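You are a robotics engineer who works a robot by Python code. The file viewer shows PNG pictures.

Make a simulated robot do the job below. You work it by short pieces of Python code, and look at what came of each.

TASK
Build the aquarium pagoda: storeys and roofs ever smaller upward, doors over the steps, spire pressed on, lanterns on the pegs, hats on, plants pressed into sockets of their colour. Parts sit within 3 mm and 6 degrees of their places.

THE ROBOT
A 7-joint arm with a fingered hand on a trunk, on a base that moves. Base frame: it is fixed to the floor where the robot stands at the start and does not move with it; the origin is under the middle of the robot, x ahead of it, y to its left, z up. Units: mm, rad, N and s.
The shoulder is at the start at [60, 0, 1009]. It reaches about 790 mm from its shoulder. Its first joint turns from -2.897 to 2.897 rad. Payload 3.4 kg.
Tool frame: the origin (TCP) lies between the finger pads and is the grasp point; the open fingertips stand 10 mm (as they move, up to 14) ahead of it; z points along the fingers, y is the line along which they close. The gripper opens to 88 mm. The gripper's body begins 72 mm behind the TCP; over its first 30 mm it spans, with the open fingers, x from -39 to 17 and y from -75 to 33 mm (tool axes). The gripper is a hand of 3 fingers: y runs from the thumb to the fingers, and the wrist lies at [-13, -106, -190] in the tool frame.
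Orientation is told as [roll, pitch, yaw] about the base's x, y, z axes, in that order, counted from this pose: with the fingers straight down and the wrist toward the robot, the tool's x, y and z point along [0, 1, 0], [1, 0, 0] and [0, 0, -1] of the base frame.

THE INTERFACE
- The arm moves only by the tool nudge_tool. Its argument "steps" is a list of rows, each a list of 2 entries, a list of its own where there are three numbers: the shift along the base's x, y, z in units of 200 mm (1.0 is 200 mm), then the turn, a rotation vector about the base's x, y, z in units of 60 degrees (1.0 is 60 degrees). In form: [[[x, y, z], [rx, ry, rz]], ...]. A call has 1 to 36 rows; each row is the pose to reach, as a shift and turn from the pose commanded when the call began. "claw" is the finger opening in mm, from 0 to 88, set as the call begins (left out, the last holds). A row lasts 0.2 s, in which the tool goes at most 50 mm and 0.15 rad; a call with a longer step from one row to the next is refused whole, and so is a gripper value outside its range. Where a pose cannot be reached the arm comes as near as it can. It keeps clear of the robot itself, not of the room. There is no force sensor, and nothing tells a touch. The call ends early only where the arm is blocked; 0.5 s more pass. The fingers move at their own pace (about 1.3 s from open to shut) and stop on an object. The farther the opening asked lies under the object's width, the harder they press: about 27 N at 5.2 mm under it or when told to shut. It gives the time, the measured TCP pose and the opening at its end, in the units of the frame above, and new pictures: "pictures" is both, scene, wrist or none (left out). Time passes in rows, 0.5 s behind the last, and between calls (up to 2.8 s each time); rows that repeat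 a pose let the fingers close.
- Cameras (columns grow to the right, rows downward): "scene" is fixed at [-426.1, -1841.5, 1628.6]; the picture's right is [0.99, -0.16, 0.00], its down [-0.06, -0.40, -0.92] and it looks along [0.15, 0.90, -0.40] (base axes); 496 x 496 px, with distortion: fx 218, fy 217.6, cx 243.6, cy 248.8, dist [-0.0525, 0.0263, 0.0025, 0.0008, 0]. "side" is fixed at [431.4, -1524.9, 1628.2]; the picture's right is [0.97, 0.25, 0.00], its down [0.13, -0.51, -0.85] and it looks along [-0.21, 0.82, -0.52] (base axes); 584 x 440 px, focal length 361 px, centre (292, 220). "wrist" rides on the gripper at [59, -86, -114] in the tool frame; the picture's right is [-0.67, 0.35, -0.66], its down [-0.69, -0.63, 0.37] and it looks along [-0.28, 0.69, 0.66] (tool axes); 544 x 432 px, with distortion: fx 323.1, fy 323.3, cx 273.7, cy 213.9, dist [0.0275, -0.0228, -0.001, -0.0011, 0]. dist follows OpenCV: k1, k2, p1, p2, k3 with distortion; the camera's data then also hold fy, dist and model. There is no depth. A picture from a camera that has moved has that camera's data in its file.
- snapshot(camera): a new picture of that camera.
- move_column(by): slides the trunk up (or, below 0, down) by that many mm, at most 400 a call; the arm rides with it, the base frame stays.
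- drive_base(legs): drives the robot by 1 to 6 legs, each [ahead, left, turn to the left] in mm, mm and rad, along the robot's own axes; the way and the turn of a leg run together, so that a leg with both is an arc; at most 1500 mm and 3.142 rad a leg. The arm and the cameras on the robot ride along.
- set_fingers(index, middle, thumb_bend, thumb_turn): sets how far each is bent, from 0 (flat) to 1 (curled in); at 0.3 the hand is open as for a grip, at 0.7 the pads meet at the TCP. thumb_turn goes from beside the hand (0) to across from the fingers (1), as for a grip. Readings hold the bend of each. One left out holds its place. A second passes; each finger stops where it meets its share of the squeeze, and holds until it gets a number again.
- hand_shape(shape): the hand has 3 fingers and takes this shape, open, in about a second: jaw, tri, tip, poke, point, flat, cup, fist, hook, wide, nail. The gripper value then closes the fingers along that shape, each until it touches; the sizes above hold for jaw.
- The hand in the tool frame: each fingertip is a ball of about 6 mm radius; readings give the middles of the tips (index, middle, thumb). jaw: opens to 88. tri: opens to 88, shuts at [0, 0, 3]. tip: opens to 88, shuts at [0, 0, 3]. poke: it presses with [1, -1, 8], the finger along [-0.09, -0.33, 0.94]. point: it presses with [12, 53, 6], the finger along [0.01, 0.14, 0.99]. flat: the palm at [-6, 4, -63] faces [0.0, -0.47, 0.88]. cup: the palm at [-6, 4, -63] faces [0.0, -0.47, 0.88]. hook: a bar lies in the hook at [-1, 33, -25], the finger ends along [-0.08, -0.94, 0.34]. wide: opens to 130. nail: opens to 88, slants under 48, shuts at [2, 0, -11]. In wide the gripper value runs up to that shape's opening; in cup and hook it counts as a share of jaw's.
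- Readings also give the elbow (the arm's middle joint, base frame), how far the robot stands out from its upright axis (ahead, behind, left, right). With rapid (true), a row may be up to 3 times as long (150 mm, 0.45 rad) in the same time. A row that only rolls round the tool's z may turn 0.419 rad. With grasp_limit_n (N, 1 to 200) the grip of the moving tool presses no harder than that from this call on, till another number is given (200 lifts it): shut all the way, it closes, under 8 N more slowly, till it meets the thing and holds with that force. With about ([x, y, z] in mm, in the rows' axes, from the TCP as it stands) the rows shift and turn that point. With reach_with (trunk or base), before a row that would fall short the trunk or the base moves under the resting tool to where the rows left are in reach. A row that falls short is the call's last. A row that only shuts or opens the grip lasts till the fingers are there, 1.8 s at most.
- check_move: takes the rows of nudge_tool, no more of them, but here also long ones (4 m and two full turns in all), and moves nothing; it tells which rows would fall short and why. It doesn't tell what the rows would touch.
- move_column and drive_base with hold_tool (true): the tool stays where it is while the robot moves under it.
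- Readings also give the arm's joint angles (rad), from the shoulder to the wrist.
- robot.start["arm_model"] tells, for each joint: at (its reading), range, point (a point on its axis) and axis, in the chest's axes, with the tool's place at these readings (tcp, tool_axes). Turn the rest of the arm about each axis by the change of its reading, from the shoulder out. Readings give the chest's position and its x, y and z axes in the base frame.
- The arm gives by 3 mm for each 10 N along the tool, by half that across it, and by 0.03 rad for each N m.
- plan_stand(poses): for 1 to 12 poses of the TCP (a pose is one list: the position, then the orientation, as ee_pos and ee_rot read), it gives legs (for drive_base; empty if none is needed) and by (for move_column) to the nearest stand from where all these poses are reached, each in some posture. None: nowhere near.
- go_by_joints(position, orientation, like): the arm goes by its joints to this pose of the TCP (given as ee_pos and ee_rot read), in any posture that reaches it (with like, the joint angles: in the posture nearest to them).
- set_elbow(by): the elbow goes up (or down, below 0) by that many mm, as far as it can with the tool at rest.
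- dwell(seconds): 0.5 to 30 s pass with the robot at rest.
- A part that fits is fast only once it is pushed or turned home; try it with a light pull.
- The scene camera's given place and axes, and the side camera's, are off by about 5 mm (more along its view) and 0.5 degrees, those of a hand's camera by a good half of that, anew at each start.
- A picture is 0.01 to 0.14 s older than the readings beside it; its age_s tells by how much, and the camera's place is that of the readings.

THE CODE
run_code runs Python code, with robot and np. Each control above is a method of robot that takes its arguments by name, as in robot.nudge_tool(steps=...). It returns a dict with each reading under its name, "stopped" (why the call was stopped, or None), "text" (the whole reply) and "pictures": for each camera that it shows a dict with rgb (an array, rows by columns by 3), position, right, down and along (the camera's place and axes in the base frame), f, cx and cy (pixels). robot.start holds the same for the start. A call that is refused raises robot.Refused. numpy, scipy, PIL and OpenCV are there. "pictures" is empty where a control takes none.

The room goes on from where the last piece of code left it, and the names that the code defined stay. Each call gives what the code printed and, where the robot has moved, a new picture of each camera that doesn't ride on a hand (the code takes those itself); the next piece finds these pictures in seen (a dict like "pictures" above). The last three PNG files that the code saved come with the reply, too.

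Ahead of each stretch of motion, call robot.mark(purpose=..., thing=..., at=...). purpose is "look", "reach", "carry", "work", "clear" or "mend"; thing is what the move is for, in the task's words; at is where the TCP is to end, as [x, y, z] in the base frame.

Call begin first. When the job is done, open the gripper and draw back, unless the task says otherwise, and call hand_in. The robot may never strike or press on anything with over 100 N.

Request:
begin()

```text
The code runs in /workdir/runs/start0.
time_s: 0.0
ee_pos: [344.3, 347.7, 1094.5]
ee_rot: [-0.002, 0.0, 0.0]
finger_gap: 87.5
shape: jaw
bend: [0.3, 0.3, 0.3, 0.97]
fingertips: [[4.5, 48.6, 2.6], [-9.3, 49.9, 1.9], [-0.2, -50.6, 0.8]]
joint angles: [-1.239, 0.134, -0.18, 1.477, -0.564, 1.239, 1.173]
elbow: [90.6, 60.7, 1259.9]
trunk travel left (down, up): [-482.0, 108.0]
robot x, y, heading: [2.5, -2.6, -0.003]
stands out: [409.0, 245.0, 426.0, 236.0]
chest position: [-0.0, 1.2, 1008.2]
chest axes: [[1.0, 0.0, 0.0006], [0.0, 1.0, -0.0011], [-0.0006, 0.0011, 1.0]]
at 0 s; pictures: scene, side
```

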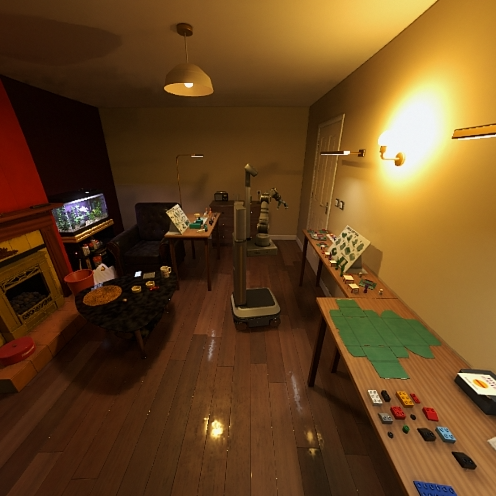

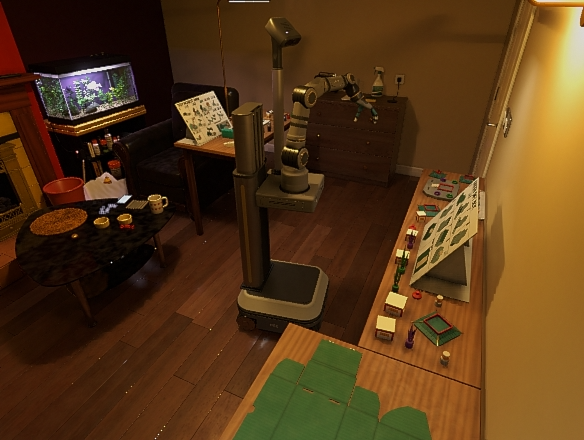

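```python
import numpy as np, cv2
from PIL import Image
print(robot.start.keys())
for k,v in robot.start.items():
    if k!='pictures': print(k, v)
P=robot.start['pictures']
for c in P:
    print(c,{k:v for k,v in P[c].items() if k!='rgb'})
w=robot.snapshot(camera='wrist')
print(w['text'])
W=w['pictures']['wrist']
print({k:v for k,v in W.items() if k!='rgb'})
def save(a,name,s=1,box=None):
    im=Image.fromarray(a)
    if box: im=im.crop(box)
    if s!=1: im=im.resize((int(im.width*s),int(im.height*s)),Image.LANCZOS)
    im.save(name)
save(W['rgb'],'w.png',2)
save(P['side']['rgb'],'side.png',4,(340,150,520,400))
save(P['scene']['rgb'],'scene.png',6,(280,200,420,320))
```

```text
dict_keys(['stopped', 'text', 'time_s', 'ee_pos', 'ee_rot', 'finger_gap', 'shape', 'bend', 'fingertips', 'joint angles', 'elbow', 'trunk travel left (down, up)', 'robot x, y, heading', 'stands out', 'chest position', 'chest axes', 'pictures', 'arm_model'])
stopped None
text time_s: 0.0
ee_pos: [344.3, 347.7, 1094.5]
ee_rot: [-0.002, 0.0, 0.0]
finger_gap: 87.5
shape: jaw
bend: [0.3, 0.3, 0.3, 0.97]
fingertips: [[4.5, 48.6, 2.6], [-9.3, 49.9, 1.9], [-0.2, -50.6, 0.8]]
joint angles: [-1.239, 0.134, -0.18, 1.477, -0.564, 1.239, 1.173]
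elbow: [90.6, 60.7, 1259.9]
trunk travel left (down, up): [-482.0, 108.0]
robot x, y, heading: [2.5, -2.6, -0.003]
stands out: [409.0, 245.0, 426.0, 236.0]
chest position: [-0.0, 1.2, 1008.2]
chest axes: [[1.0, 0.0, 0.0006], [0.0, 1.0, -0.0011], [-0.0006, 0.0011, 1.0]]
time_s 0.0
ee_pos [344.3, 347.7, 1094.5]
ee_rot [-0.002, 0.0, 0.0]
finger_gap 87.5
shape jaw
bend [0.3, 0.3, 0.3, 0.97]
fingertips [[4.5, 48.6, 2.6], [-9.3, 49.9, 1.9], [-0.2, -50.6, 0.8]]
joint angles [-1.239, 0.134, -0.18, 1.477, -0.564, 1.239, 1.173]
elbow [90.6, 60.7, 1259.9]
trunk travel left (down, up) [-482.0, 108.0]
robot x, y, heading [2.5, -2.6, -0.003]
stands out [409.0, 245.0, 426.0, 236.0]
chest position [-0.0, 1.2, 1008.2]
chest axes [[1.0, 0.0, 0.0006], [0.0, 1.0, -0.0011], [-0.0006, 0.0011, 1.0]]
arm_model {'at': [-1.23936, 0.13509, -0.18029, 1.47707, -0.56426, 1.23918, 1.17234], 'range': [[-2.86234, 2.86234], [-1.46608, 2.05949], [-2.56563, 2.56563], [0.03491, 2.56563], [-2.86234, 2.86234], [-2.00713, 2.00713], [-3.00197, 3.00197]], 'point': [[60.5, -0.9, -153.2], [60.6, -1.1, 0.3], [64.1, 8.8, 77.7], [88.9, 61.4, 253.8], [137.4, 149.6, 284.2], [240.7, 333.7, 276.1], [282.8, 333.7, 220.1]], 'axis': [[-0.0006, 0.0011, -1.0], [-0.9455, 0.3255, 0.0009], [0.0444, 0.1263, 0.991], [-0.8724, 0.4883, -0.0231], [0.4888, 0.8715, -0.0386], [-0.7364, 0.3885, -0.5539], [0.6014, 0.0008, -0.799]], 'slides': [False, False, False, False, False, False, False], 'tcp': [346.5, 346.5, 86.2], 'tool_axes': [[0.0, 1.0, 0.0011], [1.0, 0.0, -0.0006], [-0.0006, 0.0011, -1.0]]}
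scene {'position': array([ -426.1, -1841.5,  1628.6]), 'right': array([ 0.9872, -0.1593,  0.    ]), 'down': array([-0.0643, -0.3984, -0.915 ]), 'along': array([ 0.1457,  0.9033, -0.4035]), 'f': 218.0, 'cx': 243.6, 'cy': 248.8, 'fy': 217.6, 'dist': array([-0.0525,  0.0263,  0.0025,  0.0008,  0.    ]), 'model': 'radial', 'age_s': 0.09}
wrist {'position': array([ 259.3,  407.2, 1208. ]), 'right': array([ 0.3472, -0.6698,  0.6564]), 'down': array([-0.6288, -0.6856, -0.3669]), 'along': array([ 0.6958, -0.2853, -0.6592]), 'f': 323.1, 'cx': 273.7, 'cy': 213.9, 'fy': 323.3, 'dist': array([ 0.0275, -0.0228, -0.001 , -0.0011,  0.    ]), 'model': 'radial', 'age_s': 0.028}
side {'position': array([  431.4, -1524.9,  1628.2]), 'right': array([0.969 , 0.2471, 0.    ]), 'down': array([ 0.1297, -0.5085, -0.8512]), 'along': array([-0.2103,  0.8248, -0.5248]), 'f': 360.7, 'cx': 292.0, 'cy': 220.0, 'age_s': 0.088}
taken
{'position': array([ 259.3,  407.2, 1208. ]), 'right': array([ 0.3472, -0.6698,  0.6564]), 'down': array([-0.6288, -0.6856, -0.3669]), 'along': array([ 0.6958, -0.2853, -0.6592]), 'f': 323.1, 'cx': 273.7, 'cy': 213.9, 'fy': 323.3, 'dist': array([ 0.0275, -0.0228, -0.001 , -0.0011,  0.    ]), 'model': 'radial', 'age_s': 0.028}
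at 0 s; pictures: w.png, side.png, scene.png
```

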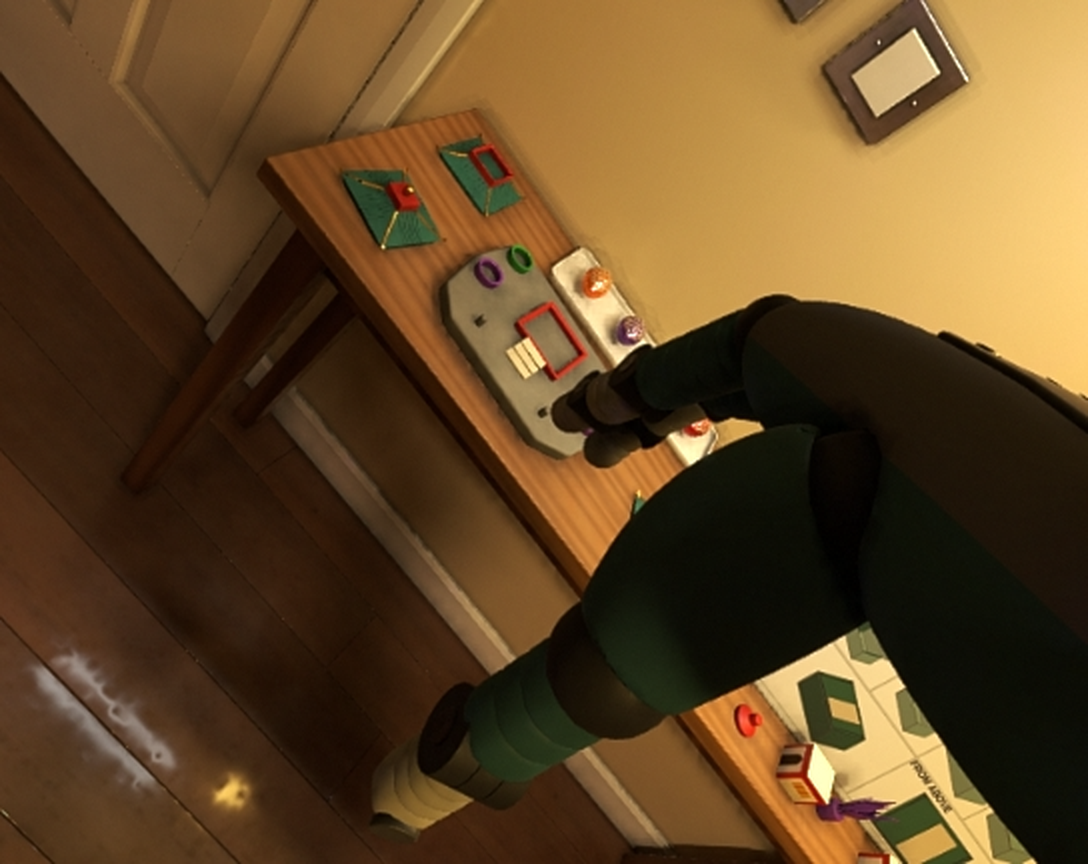

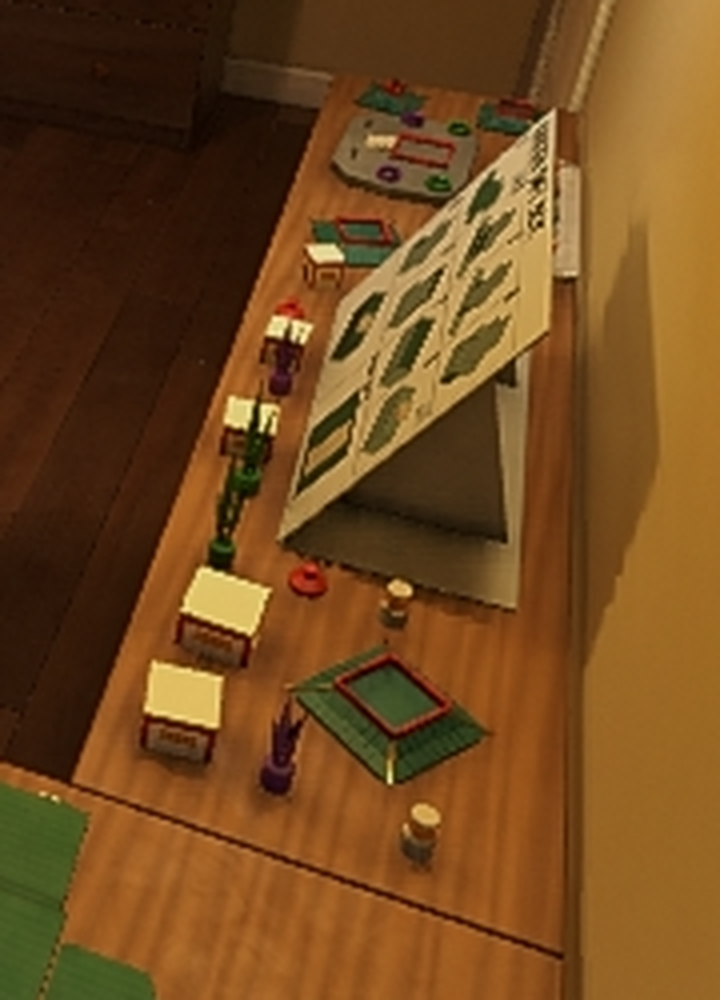

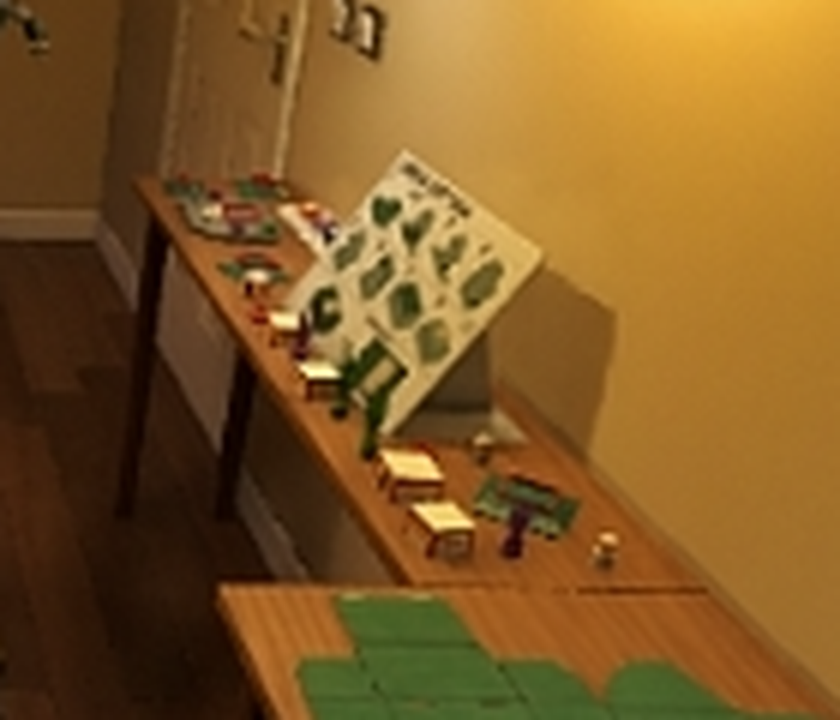

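```python
save(P['side']['rgb'],'side.png',7,(160,80,310,180))
save(P['scene']['rgb'],'scene.png',10,(155,190,235,250))
save(W['rgb'],'w.png',6,(150,50,380,250))
```

```text
at 0 s; pictures: side.png, scene.png, w.png
```

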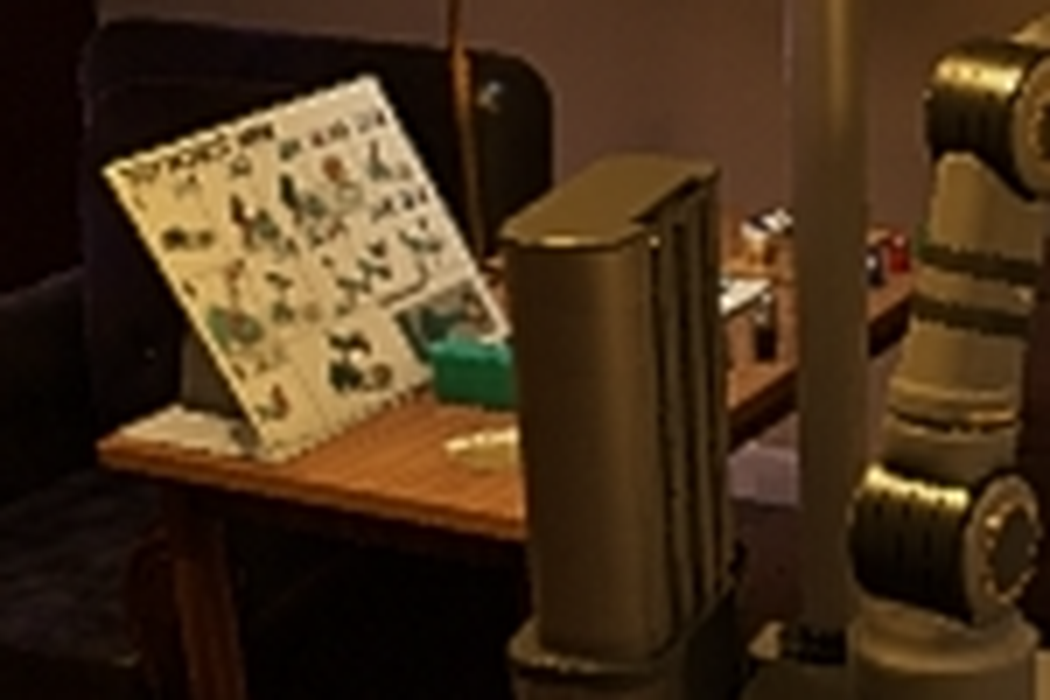

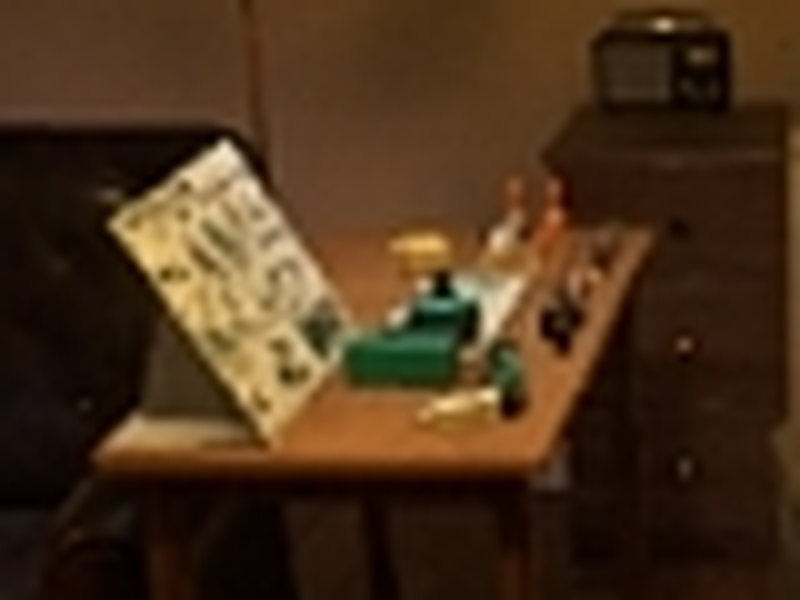

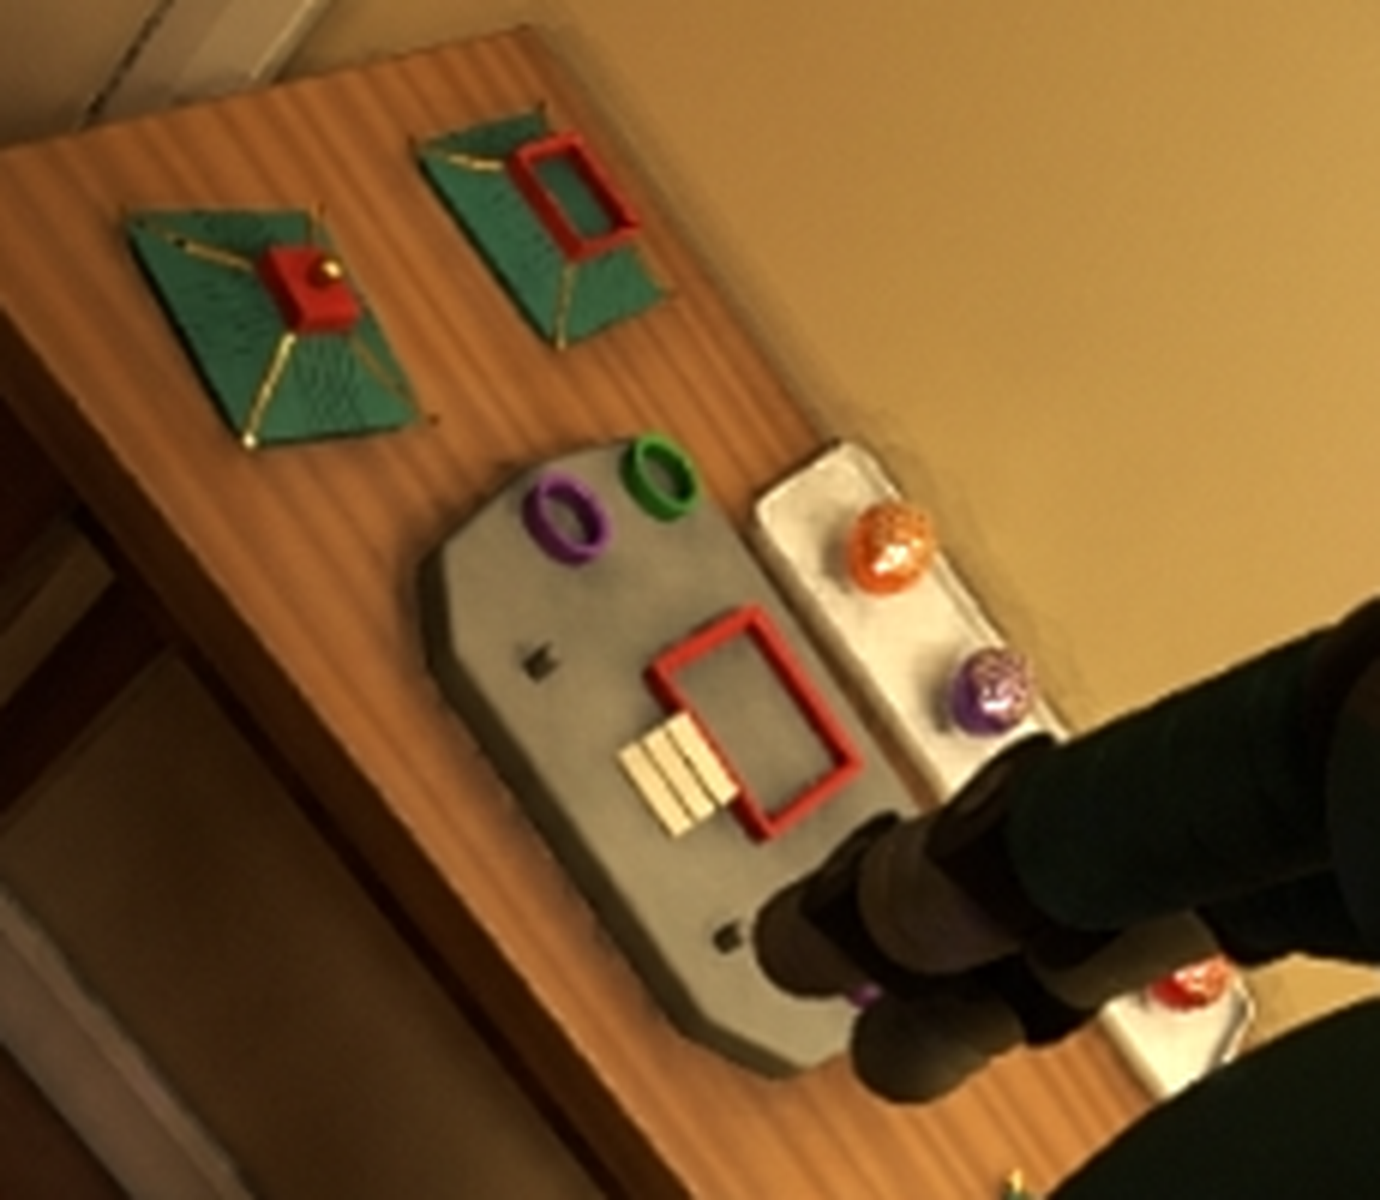

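```python
from scipy.spatial.transform import Rotation as Rot
from scipy.optimize import least_squares
def camK(c):
    K=np.array([[c['f'],0,c['cx']],[0,c.get('fy',c['f']),c['cy']],[0,0,1.]])
    d=np.array(c.get('dist',np.zeros(5)),float)
    return K,d
def camR(c):
    R=np.array([c['right'],c['down'],c['along']],float)
    u,s,vt=np.linalg.svd(R); return u@vt
def ray(c,uv):
    K,d=camK(c)
    n=cv2.undistortPointsIter(np.array([[uv]],float),K,d,None,None,(3,50,1e-9))[0,0]
    v=camR(c).T@np.array([n[0],n[1],1]); return np.array(c['position'],float),v/np.linalg.norm(v)
def proj(c,X):
    K,d=camK(c); X=np.atleast_2d(np.array(X,float))
    Xc=(X-np.array(c['position']))@camR(c).T
    return cv2.projectPoints(Xc,np.zeros(3),np.zeros(3),K,d)[0][:,0]
def onz(c,uv,z):
    o,v=ray(c,uv); return o+v*(z-o[2])/v[2]
def tri(obs):
    A=np.zeros((3,3));b=np.zeros(3);rs=[]
    for c,uv in obs:
        o,v=ray(c,uv);M=np.eye(3)-np.outer(v,v);A+=M;b+=M@o;rs.append((o,M))
    X=np.linalg.solve(A,b)
    return X,[round(float(np.linalg.norm(M@(X-o))),1) for o,M in rs]
np.set_printoptions(precision=1,suppress=True,linewidth=150)
S=P['side'];C=P['scene'];W0=W
sd=lambda x,y:(340+x/4-.5,150+y/4-.5)
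sc=lambda x,y:(280+x/6-.5,200+y/6-.5)
w0=lambda x,y:(150+x/6-.5,50+y/6-.5)
print('far-left corner',tri([(S,sd(332,75)),(C,sc(135,178)),(W0,(131,80))]))
print('purple socket',tri([(S,sd(412,118)),(W0,w0(567,517))]))
print('green socket',tri([(S,sd(459,128)),(W0,w0(662,475))]))
print('top roof peg',tri([(S,sd(395,83)),(W0,w0(332,268))]))
print('hat',tri([(S,sd(291,305)),(W0,(377,359))]))
print('storey',tri([(S,sd(184,690)),(C,sc(443,517))]))
print('storey',tri([(S,sd(227,597)),(C,sc(410,465))]))
print('card top',tri([(S,sd(555,108)),(C,sc(405,150))]), tri([(S,sd(550,328)),(C,sc(543,255))]))
print('card bottom',tri([(S,sd(277,540)),(C,sc(385,435))]))
print('lantern',tri([(S,sd(424,815)),(C,sc(607,540))]),tri([(S,sd(398,588)),(C,sc(483,440))]))
```

```text
far-left corner (array([691.4, 563.1, 774.2]), [3.3, 4.7, 3.6])
purple socket (array([776.6, 369.8, 806.5]), [1.2, 1.2])
green socket (array([833.9, 355. , 805.5]), [1.2, 1.2])
top roof peg (array([763.1, 471.1, 813.4]), [2.6, 2.6])
hat (array([ 610.3, -132.9,  795.6]), [1.4, 1.4])
storey (array([ 515.5, -724.5,  802.6]), [2.3, 2.3])
storey (array([ 545.6, -614.3,  802.1]), [1.5, 1.5])
card top (array([ 814.4, -112.5, 1037.2]), [2.6, 2.6]) (array([ 746.5, -514.8, 1028.9]), [2.8, 2.8])
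card bottom (array([ 591.3, -497.8,  773. ]), [0.6, 0.6])
lantern (array([ 679.7, -789.4,  794.8]), [1.1, 1.1]) (array([ 681.3, -565.3,  797.4]), [2.4, 2.4])
at 0 s; pictures: none, as the robot has not moved
```

```python
def ortho(c,z,x0,x1,y0,y1,s=1.,grid=100):
    # picture: up = +x, left = +y
    xs=np.arange(x1,x0,-1/s);ys=np.arange(y1,y0,-1/s)
    X,Y=np.meshgrid(xs,ys,indexing='ij')
    pts=np.stack([X.ravel(),Y.ravel(),np.full(X.size,z)],1)
    K,d=camK(c);Xc=(pts-np.array(c['position']))@camR(c).T
    xn=Xc[:,0]/Xc[:,2];yn=Xc[:,1]/Xc[:,2];r2=xn**2+yn**2
    rad=1+d[0]*r2+d[1]*r2**2+d[4]*r2**3
    u=K[0,0]*(xn*rad+2*d[2]*xn*yn+d[3]*(r2+2*xn**2))+K[0,2]
    v=K[1,1]*(yn*rad+d[2]*(r2+2*yn**2)+2*d[3]*xn*yn)+K[1,2]
    bad=(Xc[:,2]<=0)|(r2>2.2);u[bad]=-10;v[bad]=-10
    im=cv2.remap(c['rgb'],u.reshape(X.shape).astype('f4'),v.reshape(X.shape).astype('f4'),cv2.INTER_CUBIC)
    im=np.ascontiguousarray(im)
    if grid:
        for x in np.arange(np.ceil(x0/grid)*grid,x1,grid):
            r=int(round((x1-x)*s)); im[r:r+1,::4]=(0,255,255); cv2.putText(im,str(int(x)),(2,r-2),0,.4,(0,255,255),1)
        for y in np.arange(np.ceil(y0/grid)*grid,y1,grid):
            r=int(round((y1-y)*s)); im[::4,r:r+1]=(0,255,255); cv2.putText(im,str(int(y)),(r+2,12),0,.4,(0,255,255),1)
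    return im
a=ortho(S,770,400,1000,-900,650,1);b=ortho(W0,770,400,1000,-900,650,1)
save(np.vstack([a,b]),'o.png')
save(W0['rgb'],'w.png',6,(340,290,544,432))
save(S['rgb'],'side.png',9,(380,165,495,280))
```

```text
at 0 s; pictures: o.png, w.png, side.png
```

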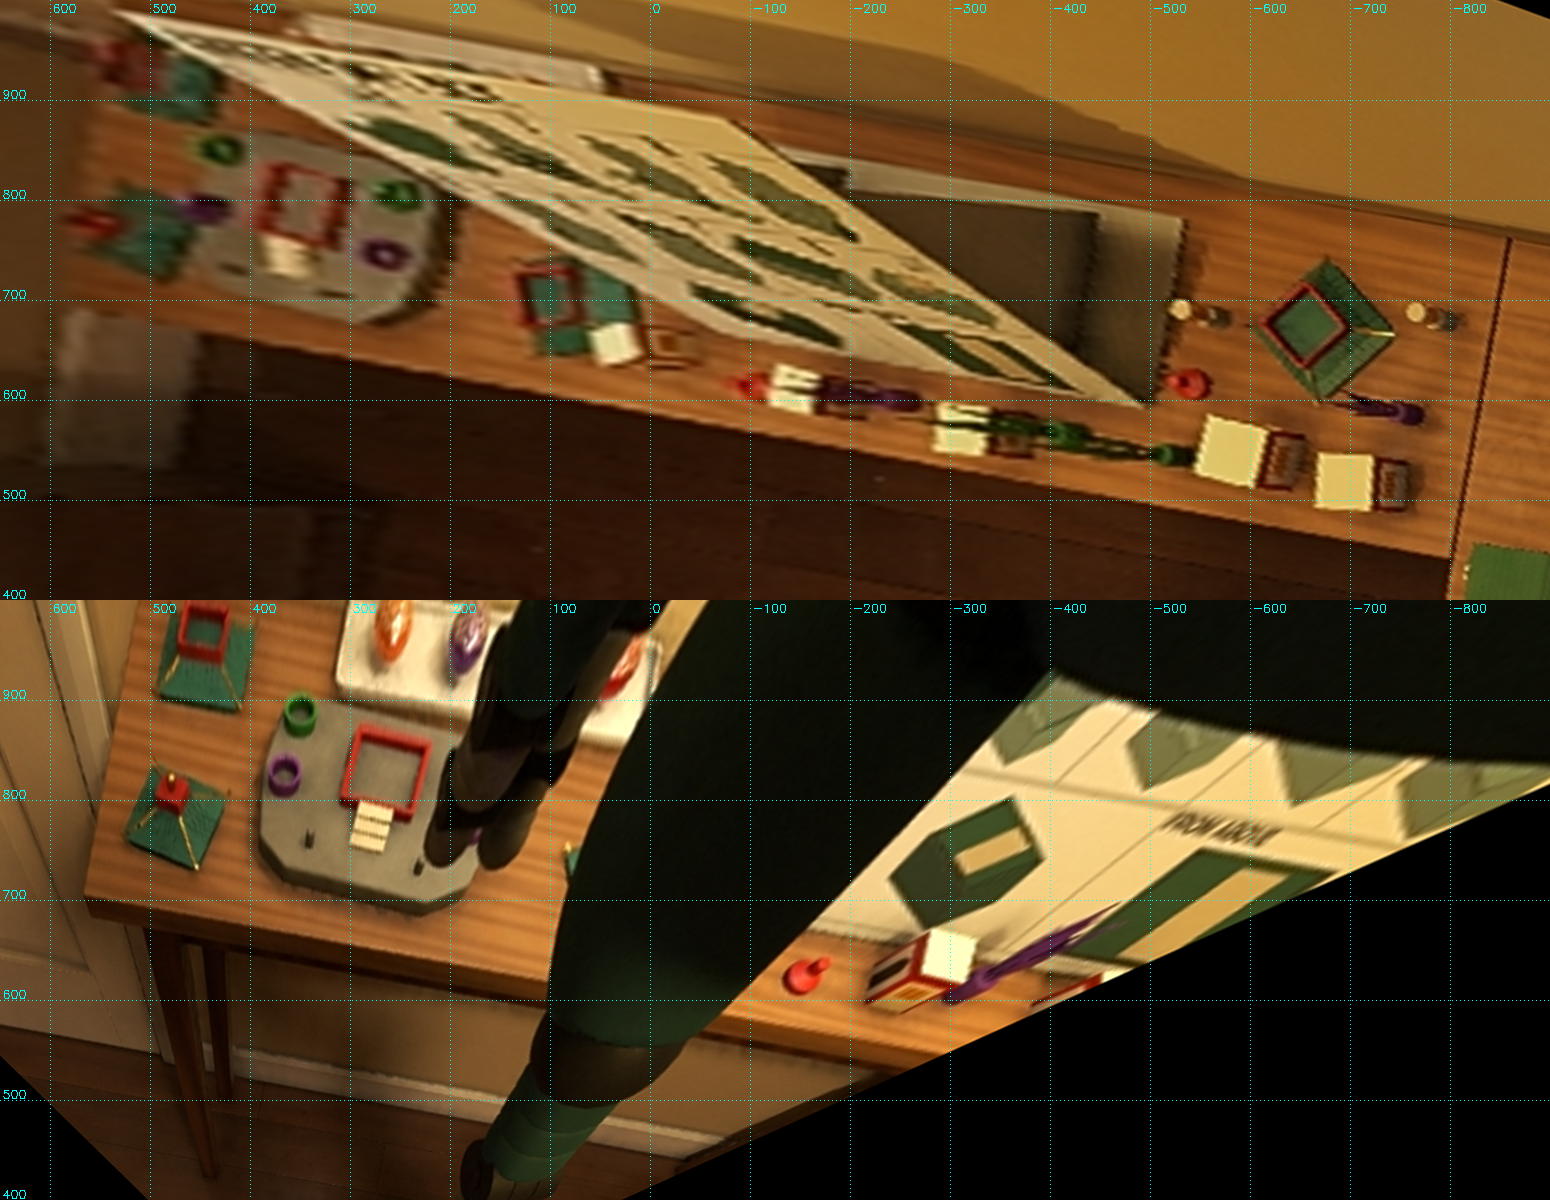

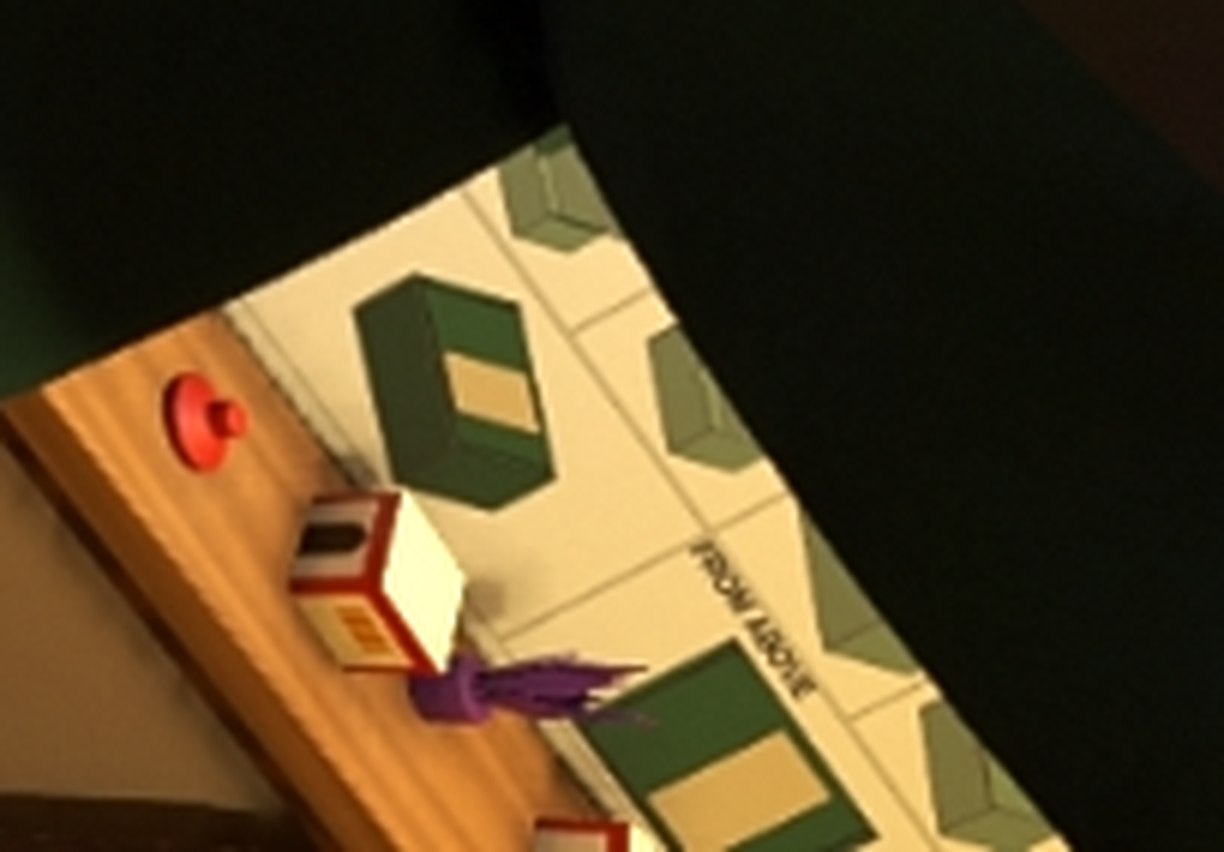

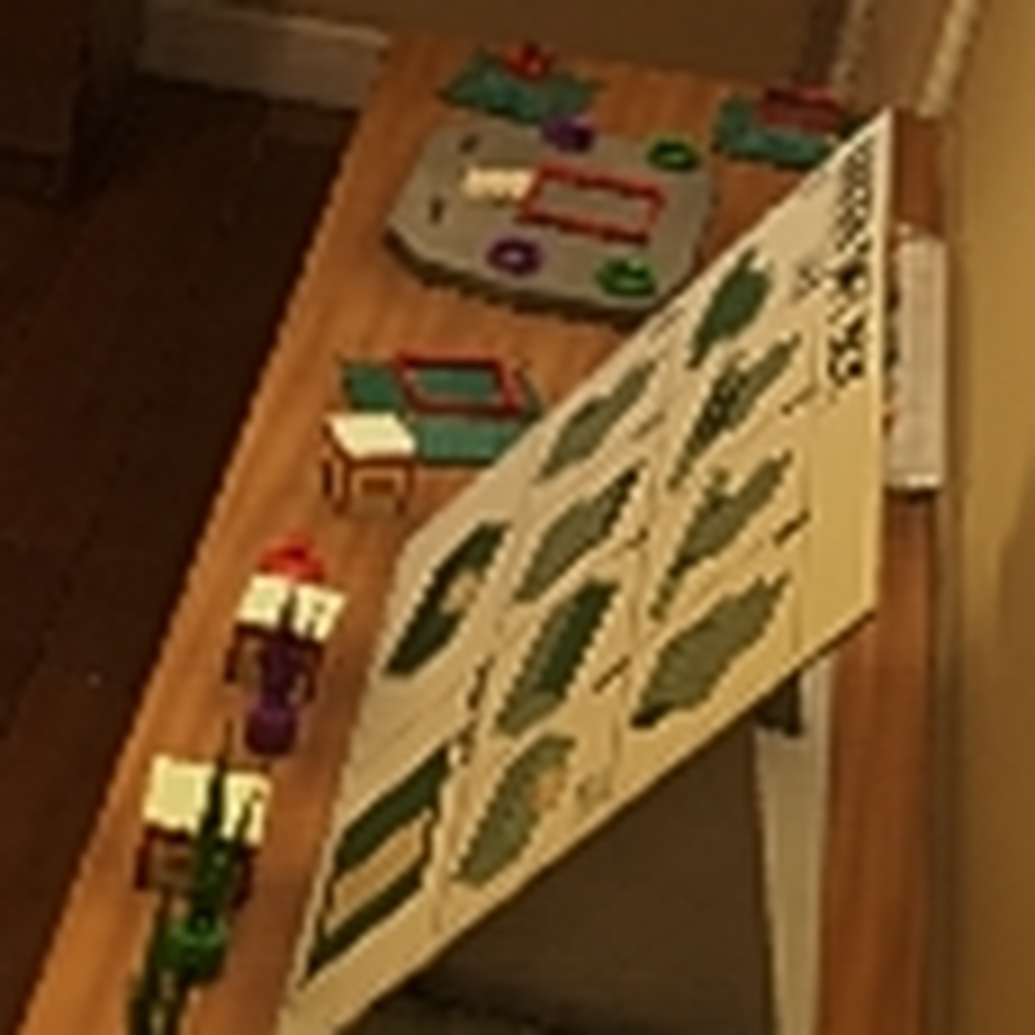

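```python
import pickle,time
TH=np.radians(-10.2)
def Rz(a): return Rot.from_euler('z',a).as_matrix()
RT=Rz(TH)
def T2W(p): return RT@np.array(p,float)
def W2T(p): return np.array(p,float)@RT
R0=np.array([[0,1,0],[1,0,0],[0,0,-1.]]).T
def Rof(rpy): return Rot.from_euler('xyz',rpy).as_matrix()@R0
def rpyof(R): return Rot.from_matrix(R@R0.T).as_euler('xyz')
last=robot.start
LOG=[];PICS=[]
def keep(r,tag=''):
    global last
    if 'ee_pos' in r: last=r
    LOG.append((tag,{k:v for k,v in r.items() if k!='pictures'}))
    if r.get('stopped'): print('STOPPED',r['stopped'])
    return r
def addpic(c,tag):
    c=dict(c);c['tag']=tag;c['read']={k:v for k,v in last.items() if k not in('pictures','text','arm_model')};c['i']=len(PICS);PICS.append(c);return c
def snap(tag=''):
    r=robot.snapshot(camera='wrist');return addpic(r['pictures']['wrist'],tag)
addpic(W0,'start')
def state():
    r=last;R=Rof(r['ee_rot'])
    print('t',r['time_s'],'tcpT',W2T(r['ee_pos']),'rpyT(deg)',np.degrees(rpyof(RT.T@R)),'gap',r['finger_gap'],'baseT',W2T([*r['robot x, y, heading'][:2],0])[:2],round(np.degrees(r['robot x, y, heading'][2]-TH),1),'q',r['joint angles'],'elbowT',W2T(r['elbow']),'chest z',r['chest position'][2])
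def drive_to(u,v,dh=0,**kw):
    x,y,h=last['robot x, y, heading'];g=T2W([u,v,0])
    d=Rz(-h)@(g-np.array([x,y,0]));th=TH+dh-h
    if abs(th)>1e-4:
        V=np.array([[np.sin(th),-(1-np.cos(th))],[1-np.cos(th),np.sin(th)]])/th
        d=np.linalg.solve(V,d[:2])
    return keep(robot.drive_base(legs=[[float(d[0]),float(d[1]),float(th)]],**kw),'drive')
print('other table corner',W2T(onz(S,(290,323),775)),W2T(onz(C,(316,298),775)))
robot.mark(purpose='reach',thing='largest storey',at=[545,-614,800])
r=drive_to(190,-40)
print(r['text']);state()
c=snap('d1');save(c['rgb'],'w.png',2.5)
```

```text
other table corner [ 365.8 -717.9  775. ] [ 352.3 -730.   775. ]
time_s: 1.6
ee_pos: [578.4, 211.4, 1094.2]
ee_rot: [-0.002, -0.003, -0.18]
finger_gap: 87.6
shape: jaw
bend: [0.3, 0.3, 0.3, 0.97]
fingertips: [[4.5, 48.6, 2.6], [-9.3, 49.9, 1.9], [-0.2, -50.6, 0.8]]
joint angles: [-1.239, 0.136, -0.18, 1.477, -0.565, 1.239, 1.173]
elbow: [275.5, -23.9, 1260.7]
trunk travel left (down, up): [-482.0, 108.0]
robot x, y, heading: [181.3, -67.6, -0.181]
stands out: [408.0, 271.0, 427.0, 262.0]
chest position: [176.9, -69.4, 1008.1]
chest axes: [[0.9838, -0.1791, 0.0015], [0.1791, 0.9838, -0.0014], [-0.0013, 0.0016, 1.0]]
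t 1.6 tcpT [ 531.8  310.5 1094.2] rpyT(deg) [-0.1 -0.2 -0.1] gap 87.6 baseT [190.4 -34.4] -0.2 q [-1.239, 0.136, -0.18, 1.477, -0.565, 1.239, 1.173] elbowT [ 275.4   25.3 1260.7] chest z 1008.1
at 2 s; pictures: scene, side, w.png
```

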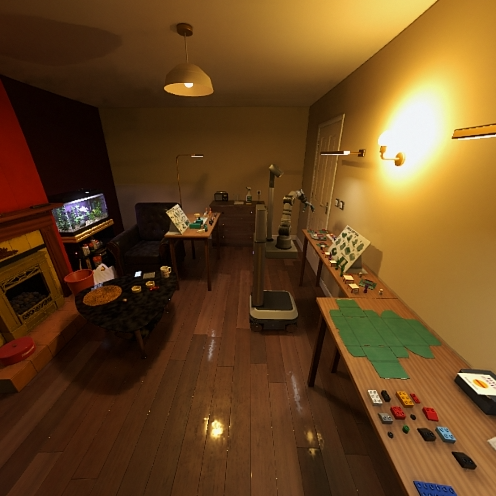

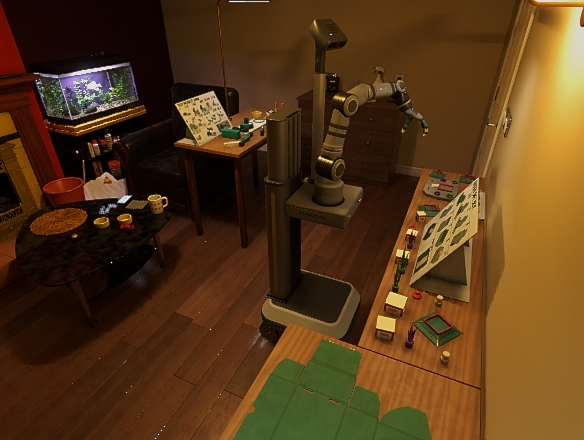

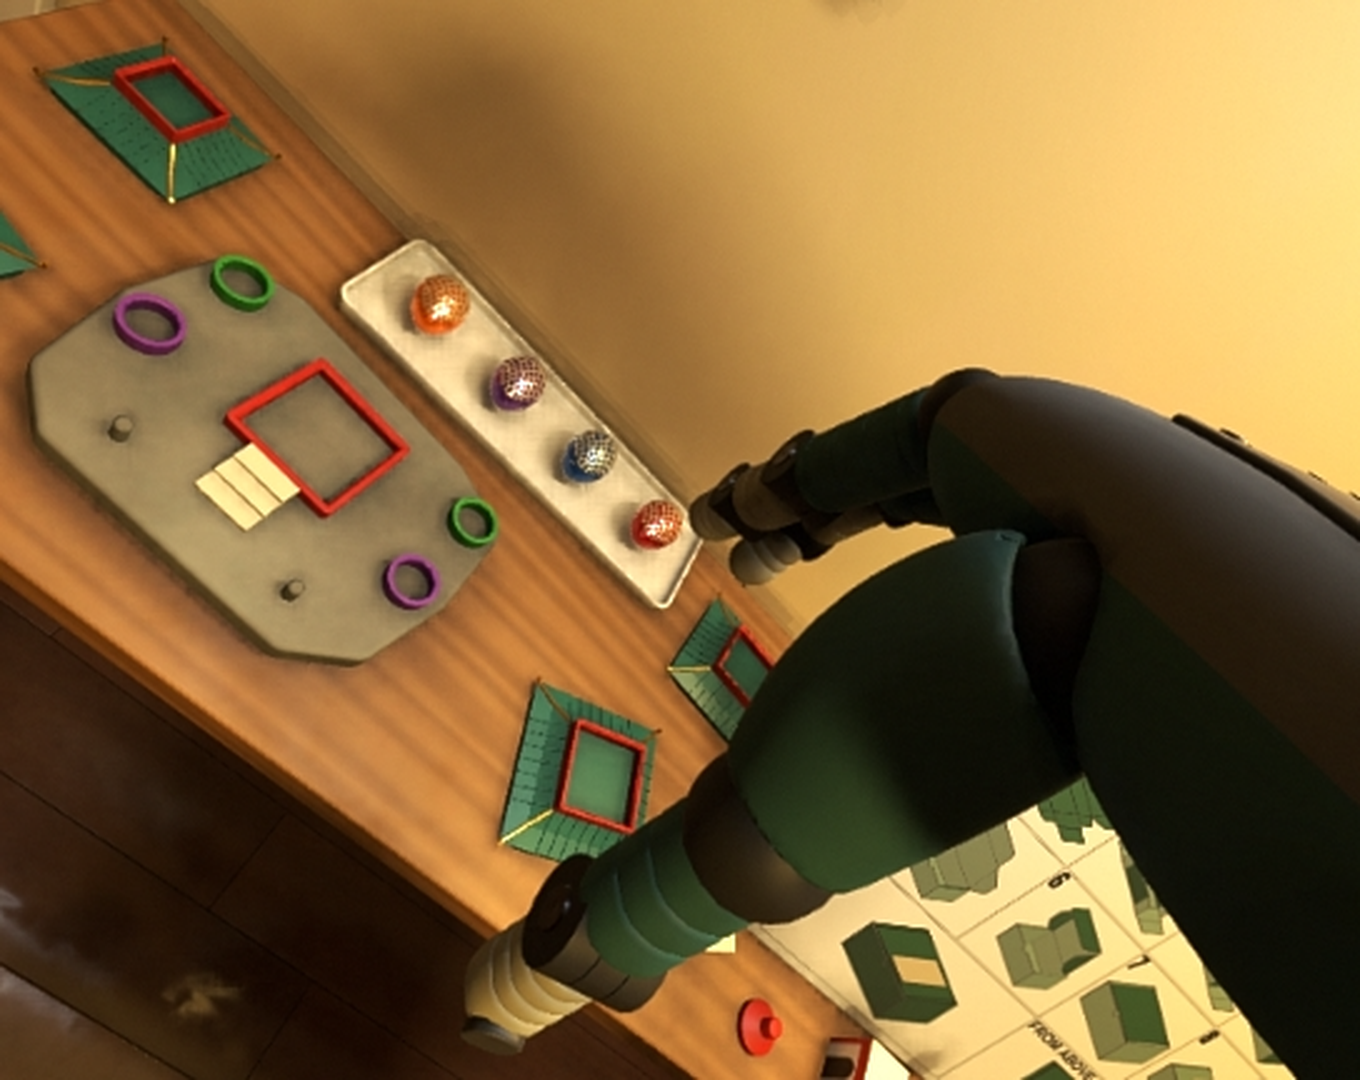

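```python
r=drive_to(210,-300)
state()
c=snap('d2');save(c['rgb'],'w.png',2.5)
```

```text
t 3.6 tcpT [ 551.    48.4 1092.9] rpyT(deg) [-0.2 -0.1  0.3] gap 87.6 baseT [ 207.9 -302.6] 0.3 q [-1.239, 0.136, -0.18, 1.477, -0.565, 1.239, 1.173] elbowT [ 294.9 -238.7 1263.1] chest z 1006.8
at 4 s; pictures: scene, side, w.png
```

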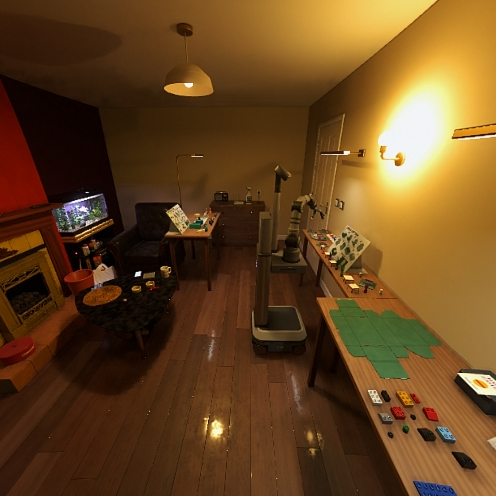

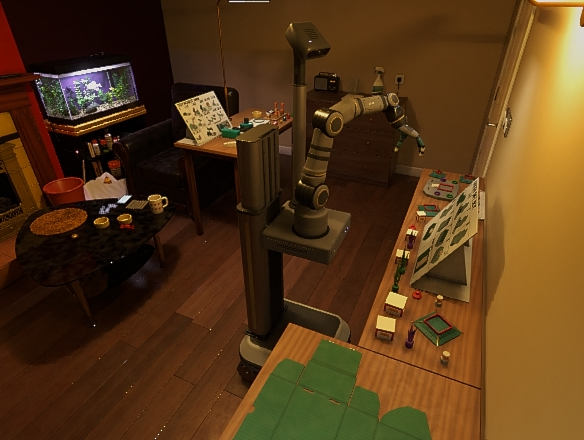

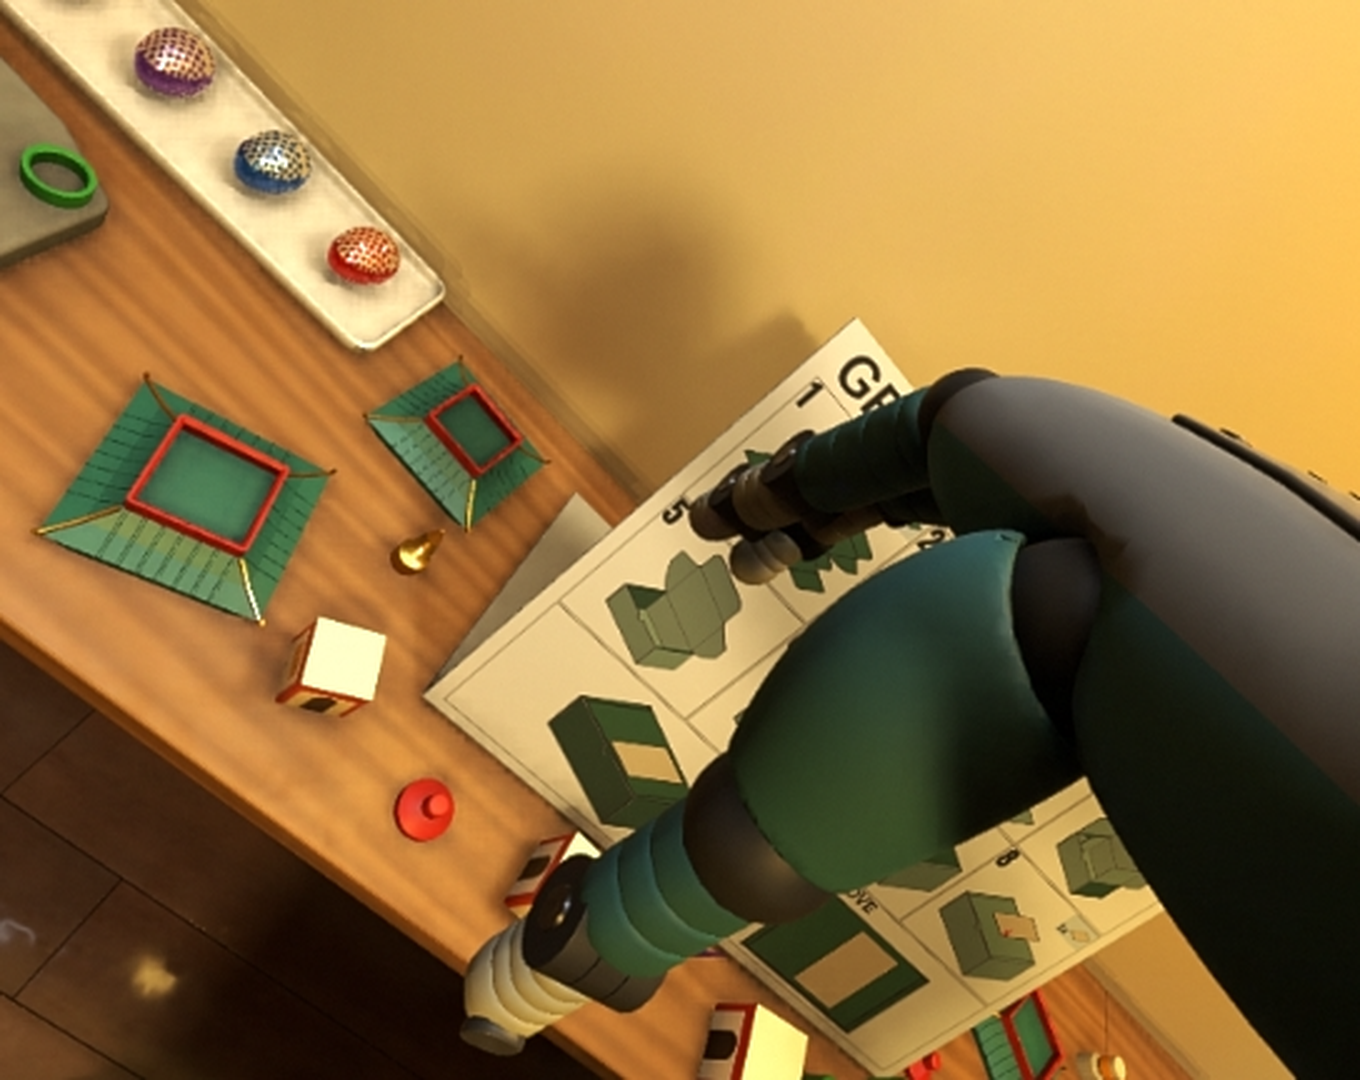

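```python
AM=robot.start['arm_model']
q0=np.array(AM['at']);AX=np.array(AM['axis']);AX/=np.linalg.norm(AX,axis=1)[:,None];PT=np.array(AM['point']);RNG=np.array(AM['range'])
TA=np.array(AM['tool_axes']).T
def fk(q):
    R=np.eye(3);t=np.zeros(3);pts=[]
    for i in range(7):
        pts.append(R@PT[i]+t)
        Ri=Rot.from_rotvec(AX[i]*(q[i]-q0[i])).as_matrix()
        t=R@(PT[i]-Ri@PT[i])+t;R=R@Ri
    return R@np.array(AM['tcp'])+t,R@TA,np.array(pts)
def RTt(yaw=0,pitch=0,roll=0):  # tool orientation in table frame (deg): tilt first, then yaw
    return Rz(np.radians(yaw))@Rot.from_euler('y',np.radians(pitch)).as_matrix()@Rot.from_euler('x',np.radians(roll)).as_matrix()@R0
def cur():
    return W2T(last['ee_pos']),RT.T@Rof(last['ee_rot'])
from scipy.interpolate import PchipInterpolator
def path_rows(wps,step=40,rstep=0.12,start=None,ease=True,n=None):
    # wps: list of (posT,R_T); smooth path from the current pose
    p0,Rc=start if start is not None else cur()
    Pp=[np.zeros(3)]+[np.array(p,float)-p0 for p,R in wps]
    Rv=[np.zeros(3)]+[Rot.from_matrix(R@Rc.T).as_rotvec() for p,R in wps]
    X=np.hstack([np.array(Pp)/step,np.array(Rv)/rstep])
    seg=np.maximum(np.linalg.norm(np.diff(X[:,:3],axis=0),axis=1),np.linalg.norm(np.diff(X[:,3:],axis=0),axis=1))+1e-6
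    s=np.r_[0,np.cumsum(seg)]
    f=PchipInterpolator(s,X) if len(s)>2 else (lambda t:np.outer(t/s[-1],X[1]))
    ss=np.linspace(0,s[-1],600);Y=f(ss)
    L=np.r_[0,np.cumsum(np.maximum(np.linalg.norm(np.diff(Y[:,:3],axis=0),axis=1),np.linalg.norm(np.diff(Y[:,3:],axis=0),axis=1)))]
    tot=L[-1]
    N=n or max(1,int(np.ceil(tot+(1 if ease and tot>1.5 else 0))))
    w=np.ones(N)
    if ease and N>=3: w[0]=.55;w[-1]=.45
    t=np.cumsum(w)/w.sum()*tot
    Z=f(np.interp(t,L+np.arange(600)*1e-12,ss))
    return [[(RT@z[:3]*step/200).tolist(),(RT@z[3:]*rstep/np.radians(60)).tolist()] for z in Z]
def go(wps,claw=None,hold=0,tag='',**kw):
    pk={k:kw.pop(k) for k in('step','rstep','start','ease','n') if k in kw}
    rows=path_rows(wps,**pk);rows+= [rows[-1]]*hold
    if claw is not None: kw['claw']=claw
    r=keep(robot.nudge_tool(steps=rows,**kw),tag)
    state()
    extra=[l for l in r['text'].split('\n') if not any(l.startswith(k) for k in('time_s','ee_','finger','shape','bend','joint angles','elbow','trunk travel','robot x','stands out','chest'))]
    if extra: print(extra)
    return r
def chk(wps,**pk):
    r=robot.check_move(steps=path_rows(wps,**pk));print(r['text']);return r
def ik(p,R,base,zc,qs,w=0.5):
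    # p,R in table frame; base=(u,v,dh)
    Rb=Rz(base[2]);pc=Rb.T@(np.array(p,float)-np.array([base[0],base[1],zc]));Rc=Rb.T@R
    def f(q):
        a,b,_=fk(q);return np.r_[a-pc,300*Rot.from_matrix(b@Rc.T).as_rotvec(),w*(q-qs)]
    s=least_squares(f,np.clip(qs,RNG[:,0]+1e-3,RNG[:,1]-1e-3),bounds=(RNG[:,0],RNG[:,1]))
    return s.x,np.linalg.norm(s.fun[:6])
print(fk(np.array(last['joint angles'])))
chk([([560,-300,1020],RTt(0)),([600,-480,950],RTt(0))])
c1,c2=PICS[1],PICS[2]
u25=lambda x,y:(x/2.5-.5,y/2.5-.5)
for n,a,b in [('roof corner',(502,843),(39,530)),('roof corner',(540,682),(147,375)),('hat',(771,1026),(438,804)),('green',(472,521),(58,175)),('red egg',(657,523),(364,255)),('tray',(662,607),(364,349))]:
    X,e=tri([(c1,u25(*a)),(c2,u25(*b))]);print(n,W2T(X),e)
```

```text
(array([346.7, 346.6,  85.9]), array([[ 0.,  1., -0.],
       [ 1., -0.,  0.],
       [ 0., -0., -1.]]), array([[  60.5,   -0.9, -153.2],
       [  60.6,   -1.1,    0.3],
       [  64.1,    8.9,   77.7],
       [  89. ,   61.6,  253.7],
       [ 137.5,  149.8,  284.1],
       [ 240.8,  333.9,  275.8],
       [ 282.9,  333.9,  219.8]]))
every row is in reach
fingertips at the last pose, as now bent (base frame): [[555.0, -584.0, 949.0], [553.0, -598.0, 948.0], [457.0, -571.0, 950.0]]
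roof corner [615.3 194.6 788.9] [0.7, 0.7]
roof corner [705.3 225.5 789.7] [0.8, 0.8]
hat [626.4 -23.  795.3] [0.3, 0.3]
green [749.5 321.3 802.1] [0.1, 0.1]
red egg [862.8 217.8 801. ] [0.6, 0.6]
tray [818.4 175.9 788. ] [0.5, 0.5]
at 4 s; pictures: scene, side
```

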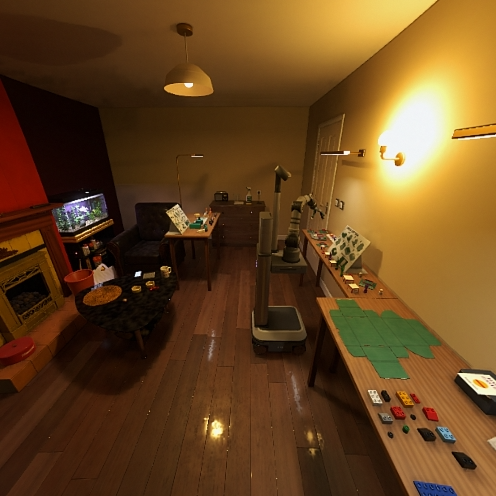

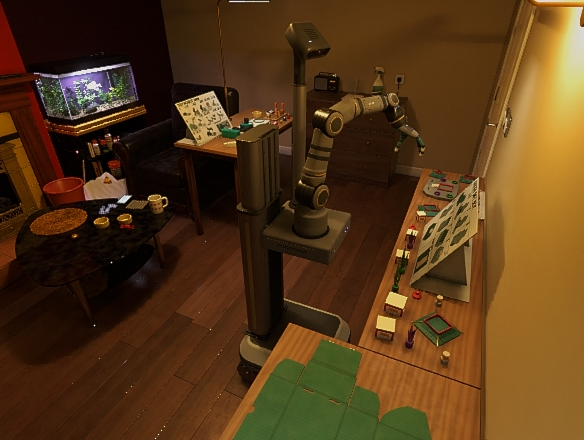

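```python
go([([570,-260,1030],RTt(0))])
c=snap('a1');save(c['rgb'],'w.png',2.5)
```

```text
t 6.6 tcpT [ 572.  -258.4 1030.6] rpyT(deg) [ 0.2 -0.2 -0.1] gap 87.6 baseT [ 207.9 -302.4] 0.3 q [-0.963, -0.714, -0.543, 2.33, -0.77, 0.935, 0.744] elbowT [ 197.6 -436.8 1226.5] chest z 1008.4
["joints allow a turn about the tool's z of: [2.793, -2.967]"]
at 7 s; pictures: scene, side, w.png
```

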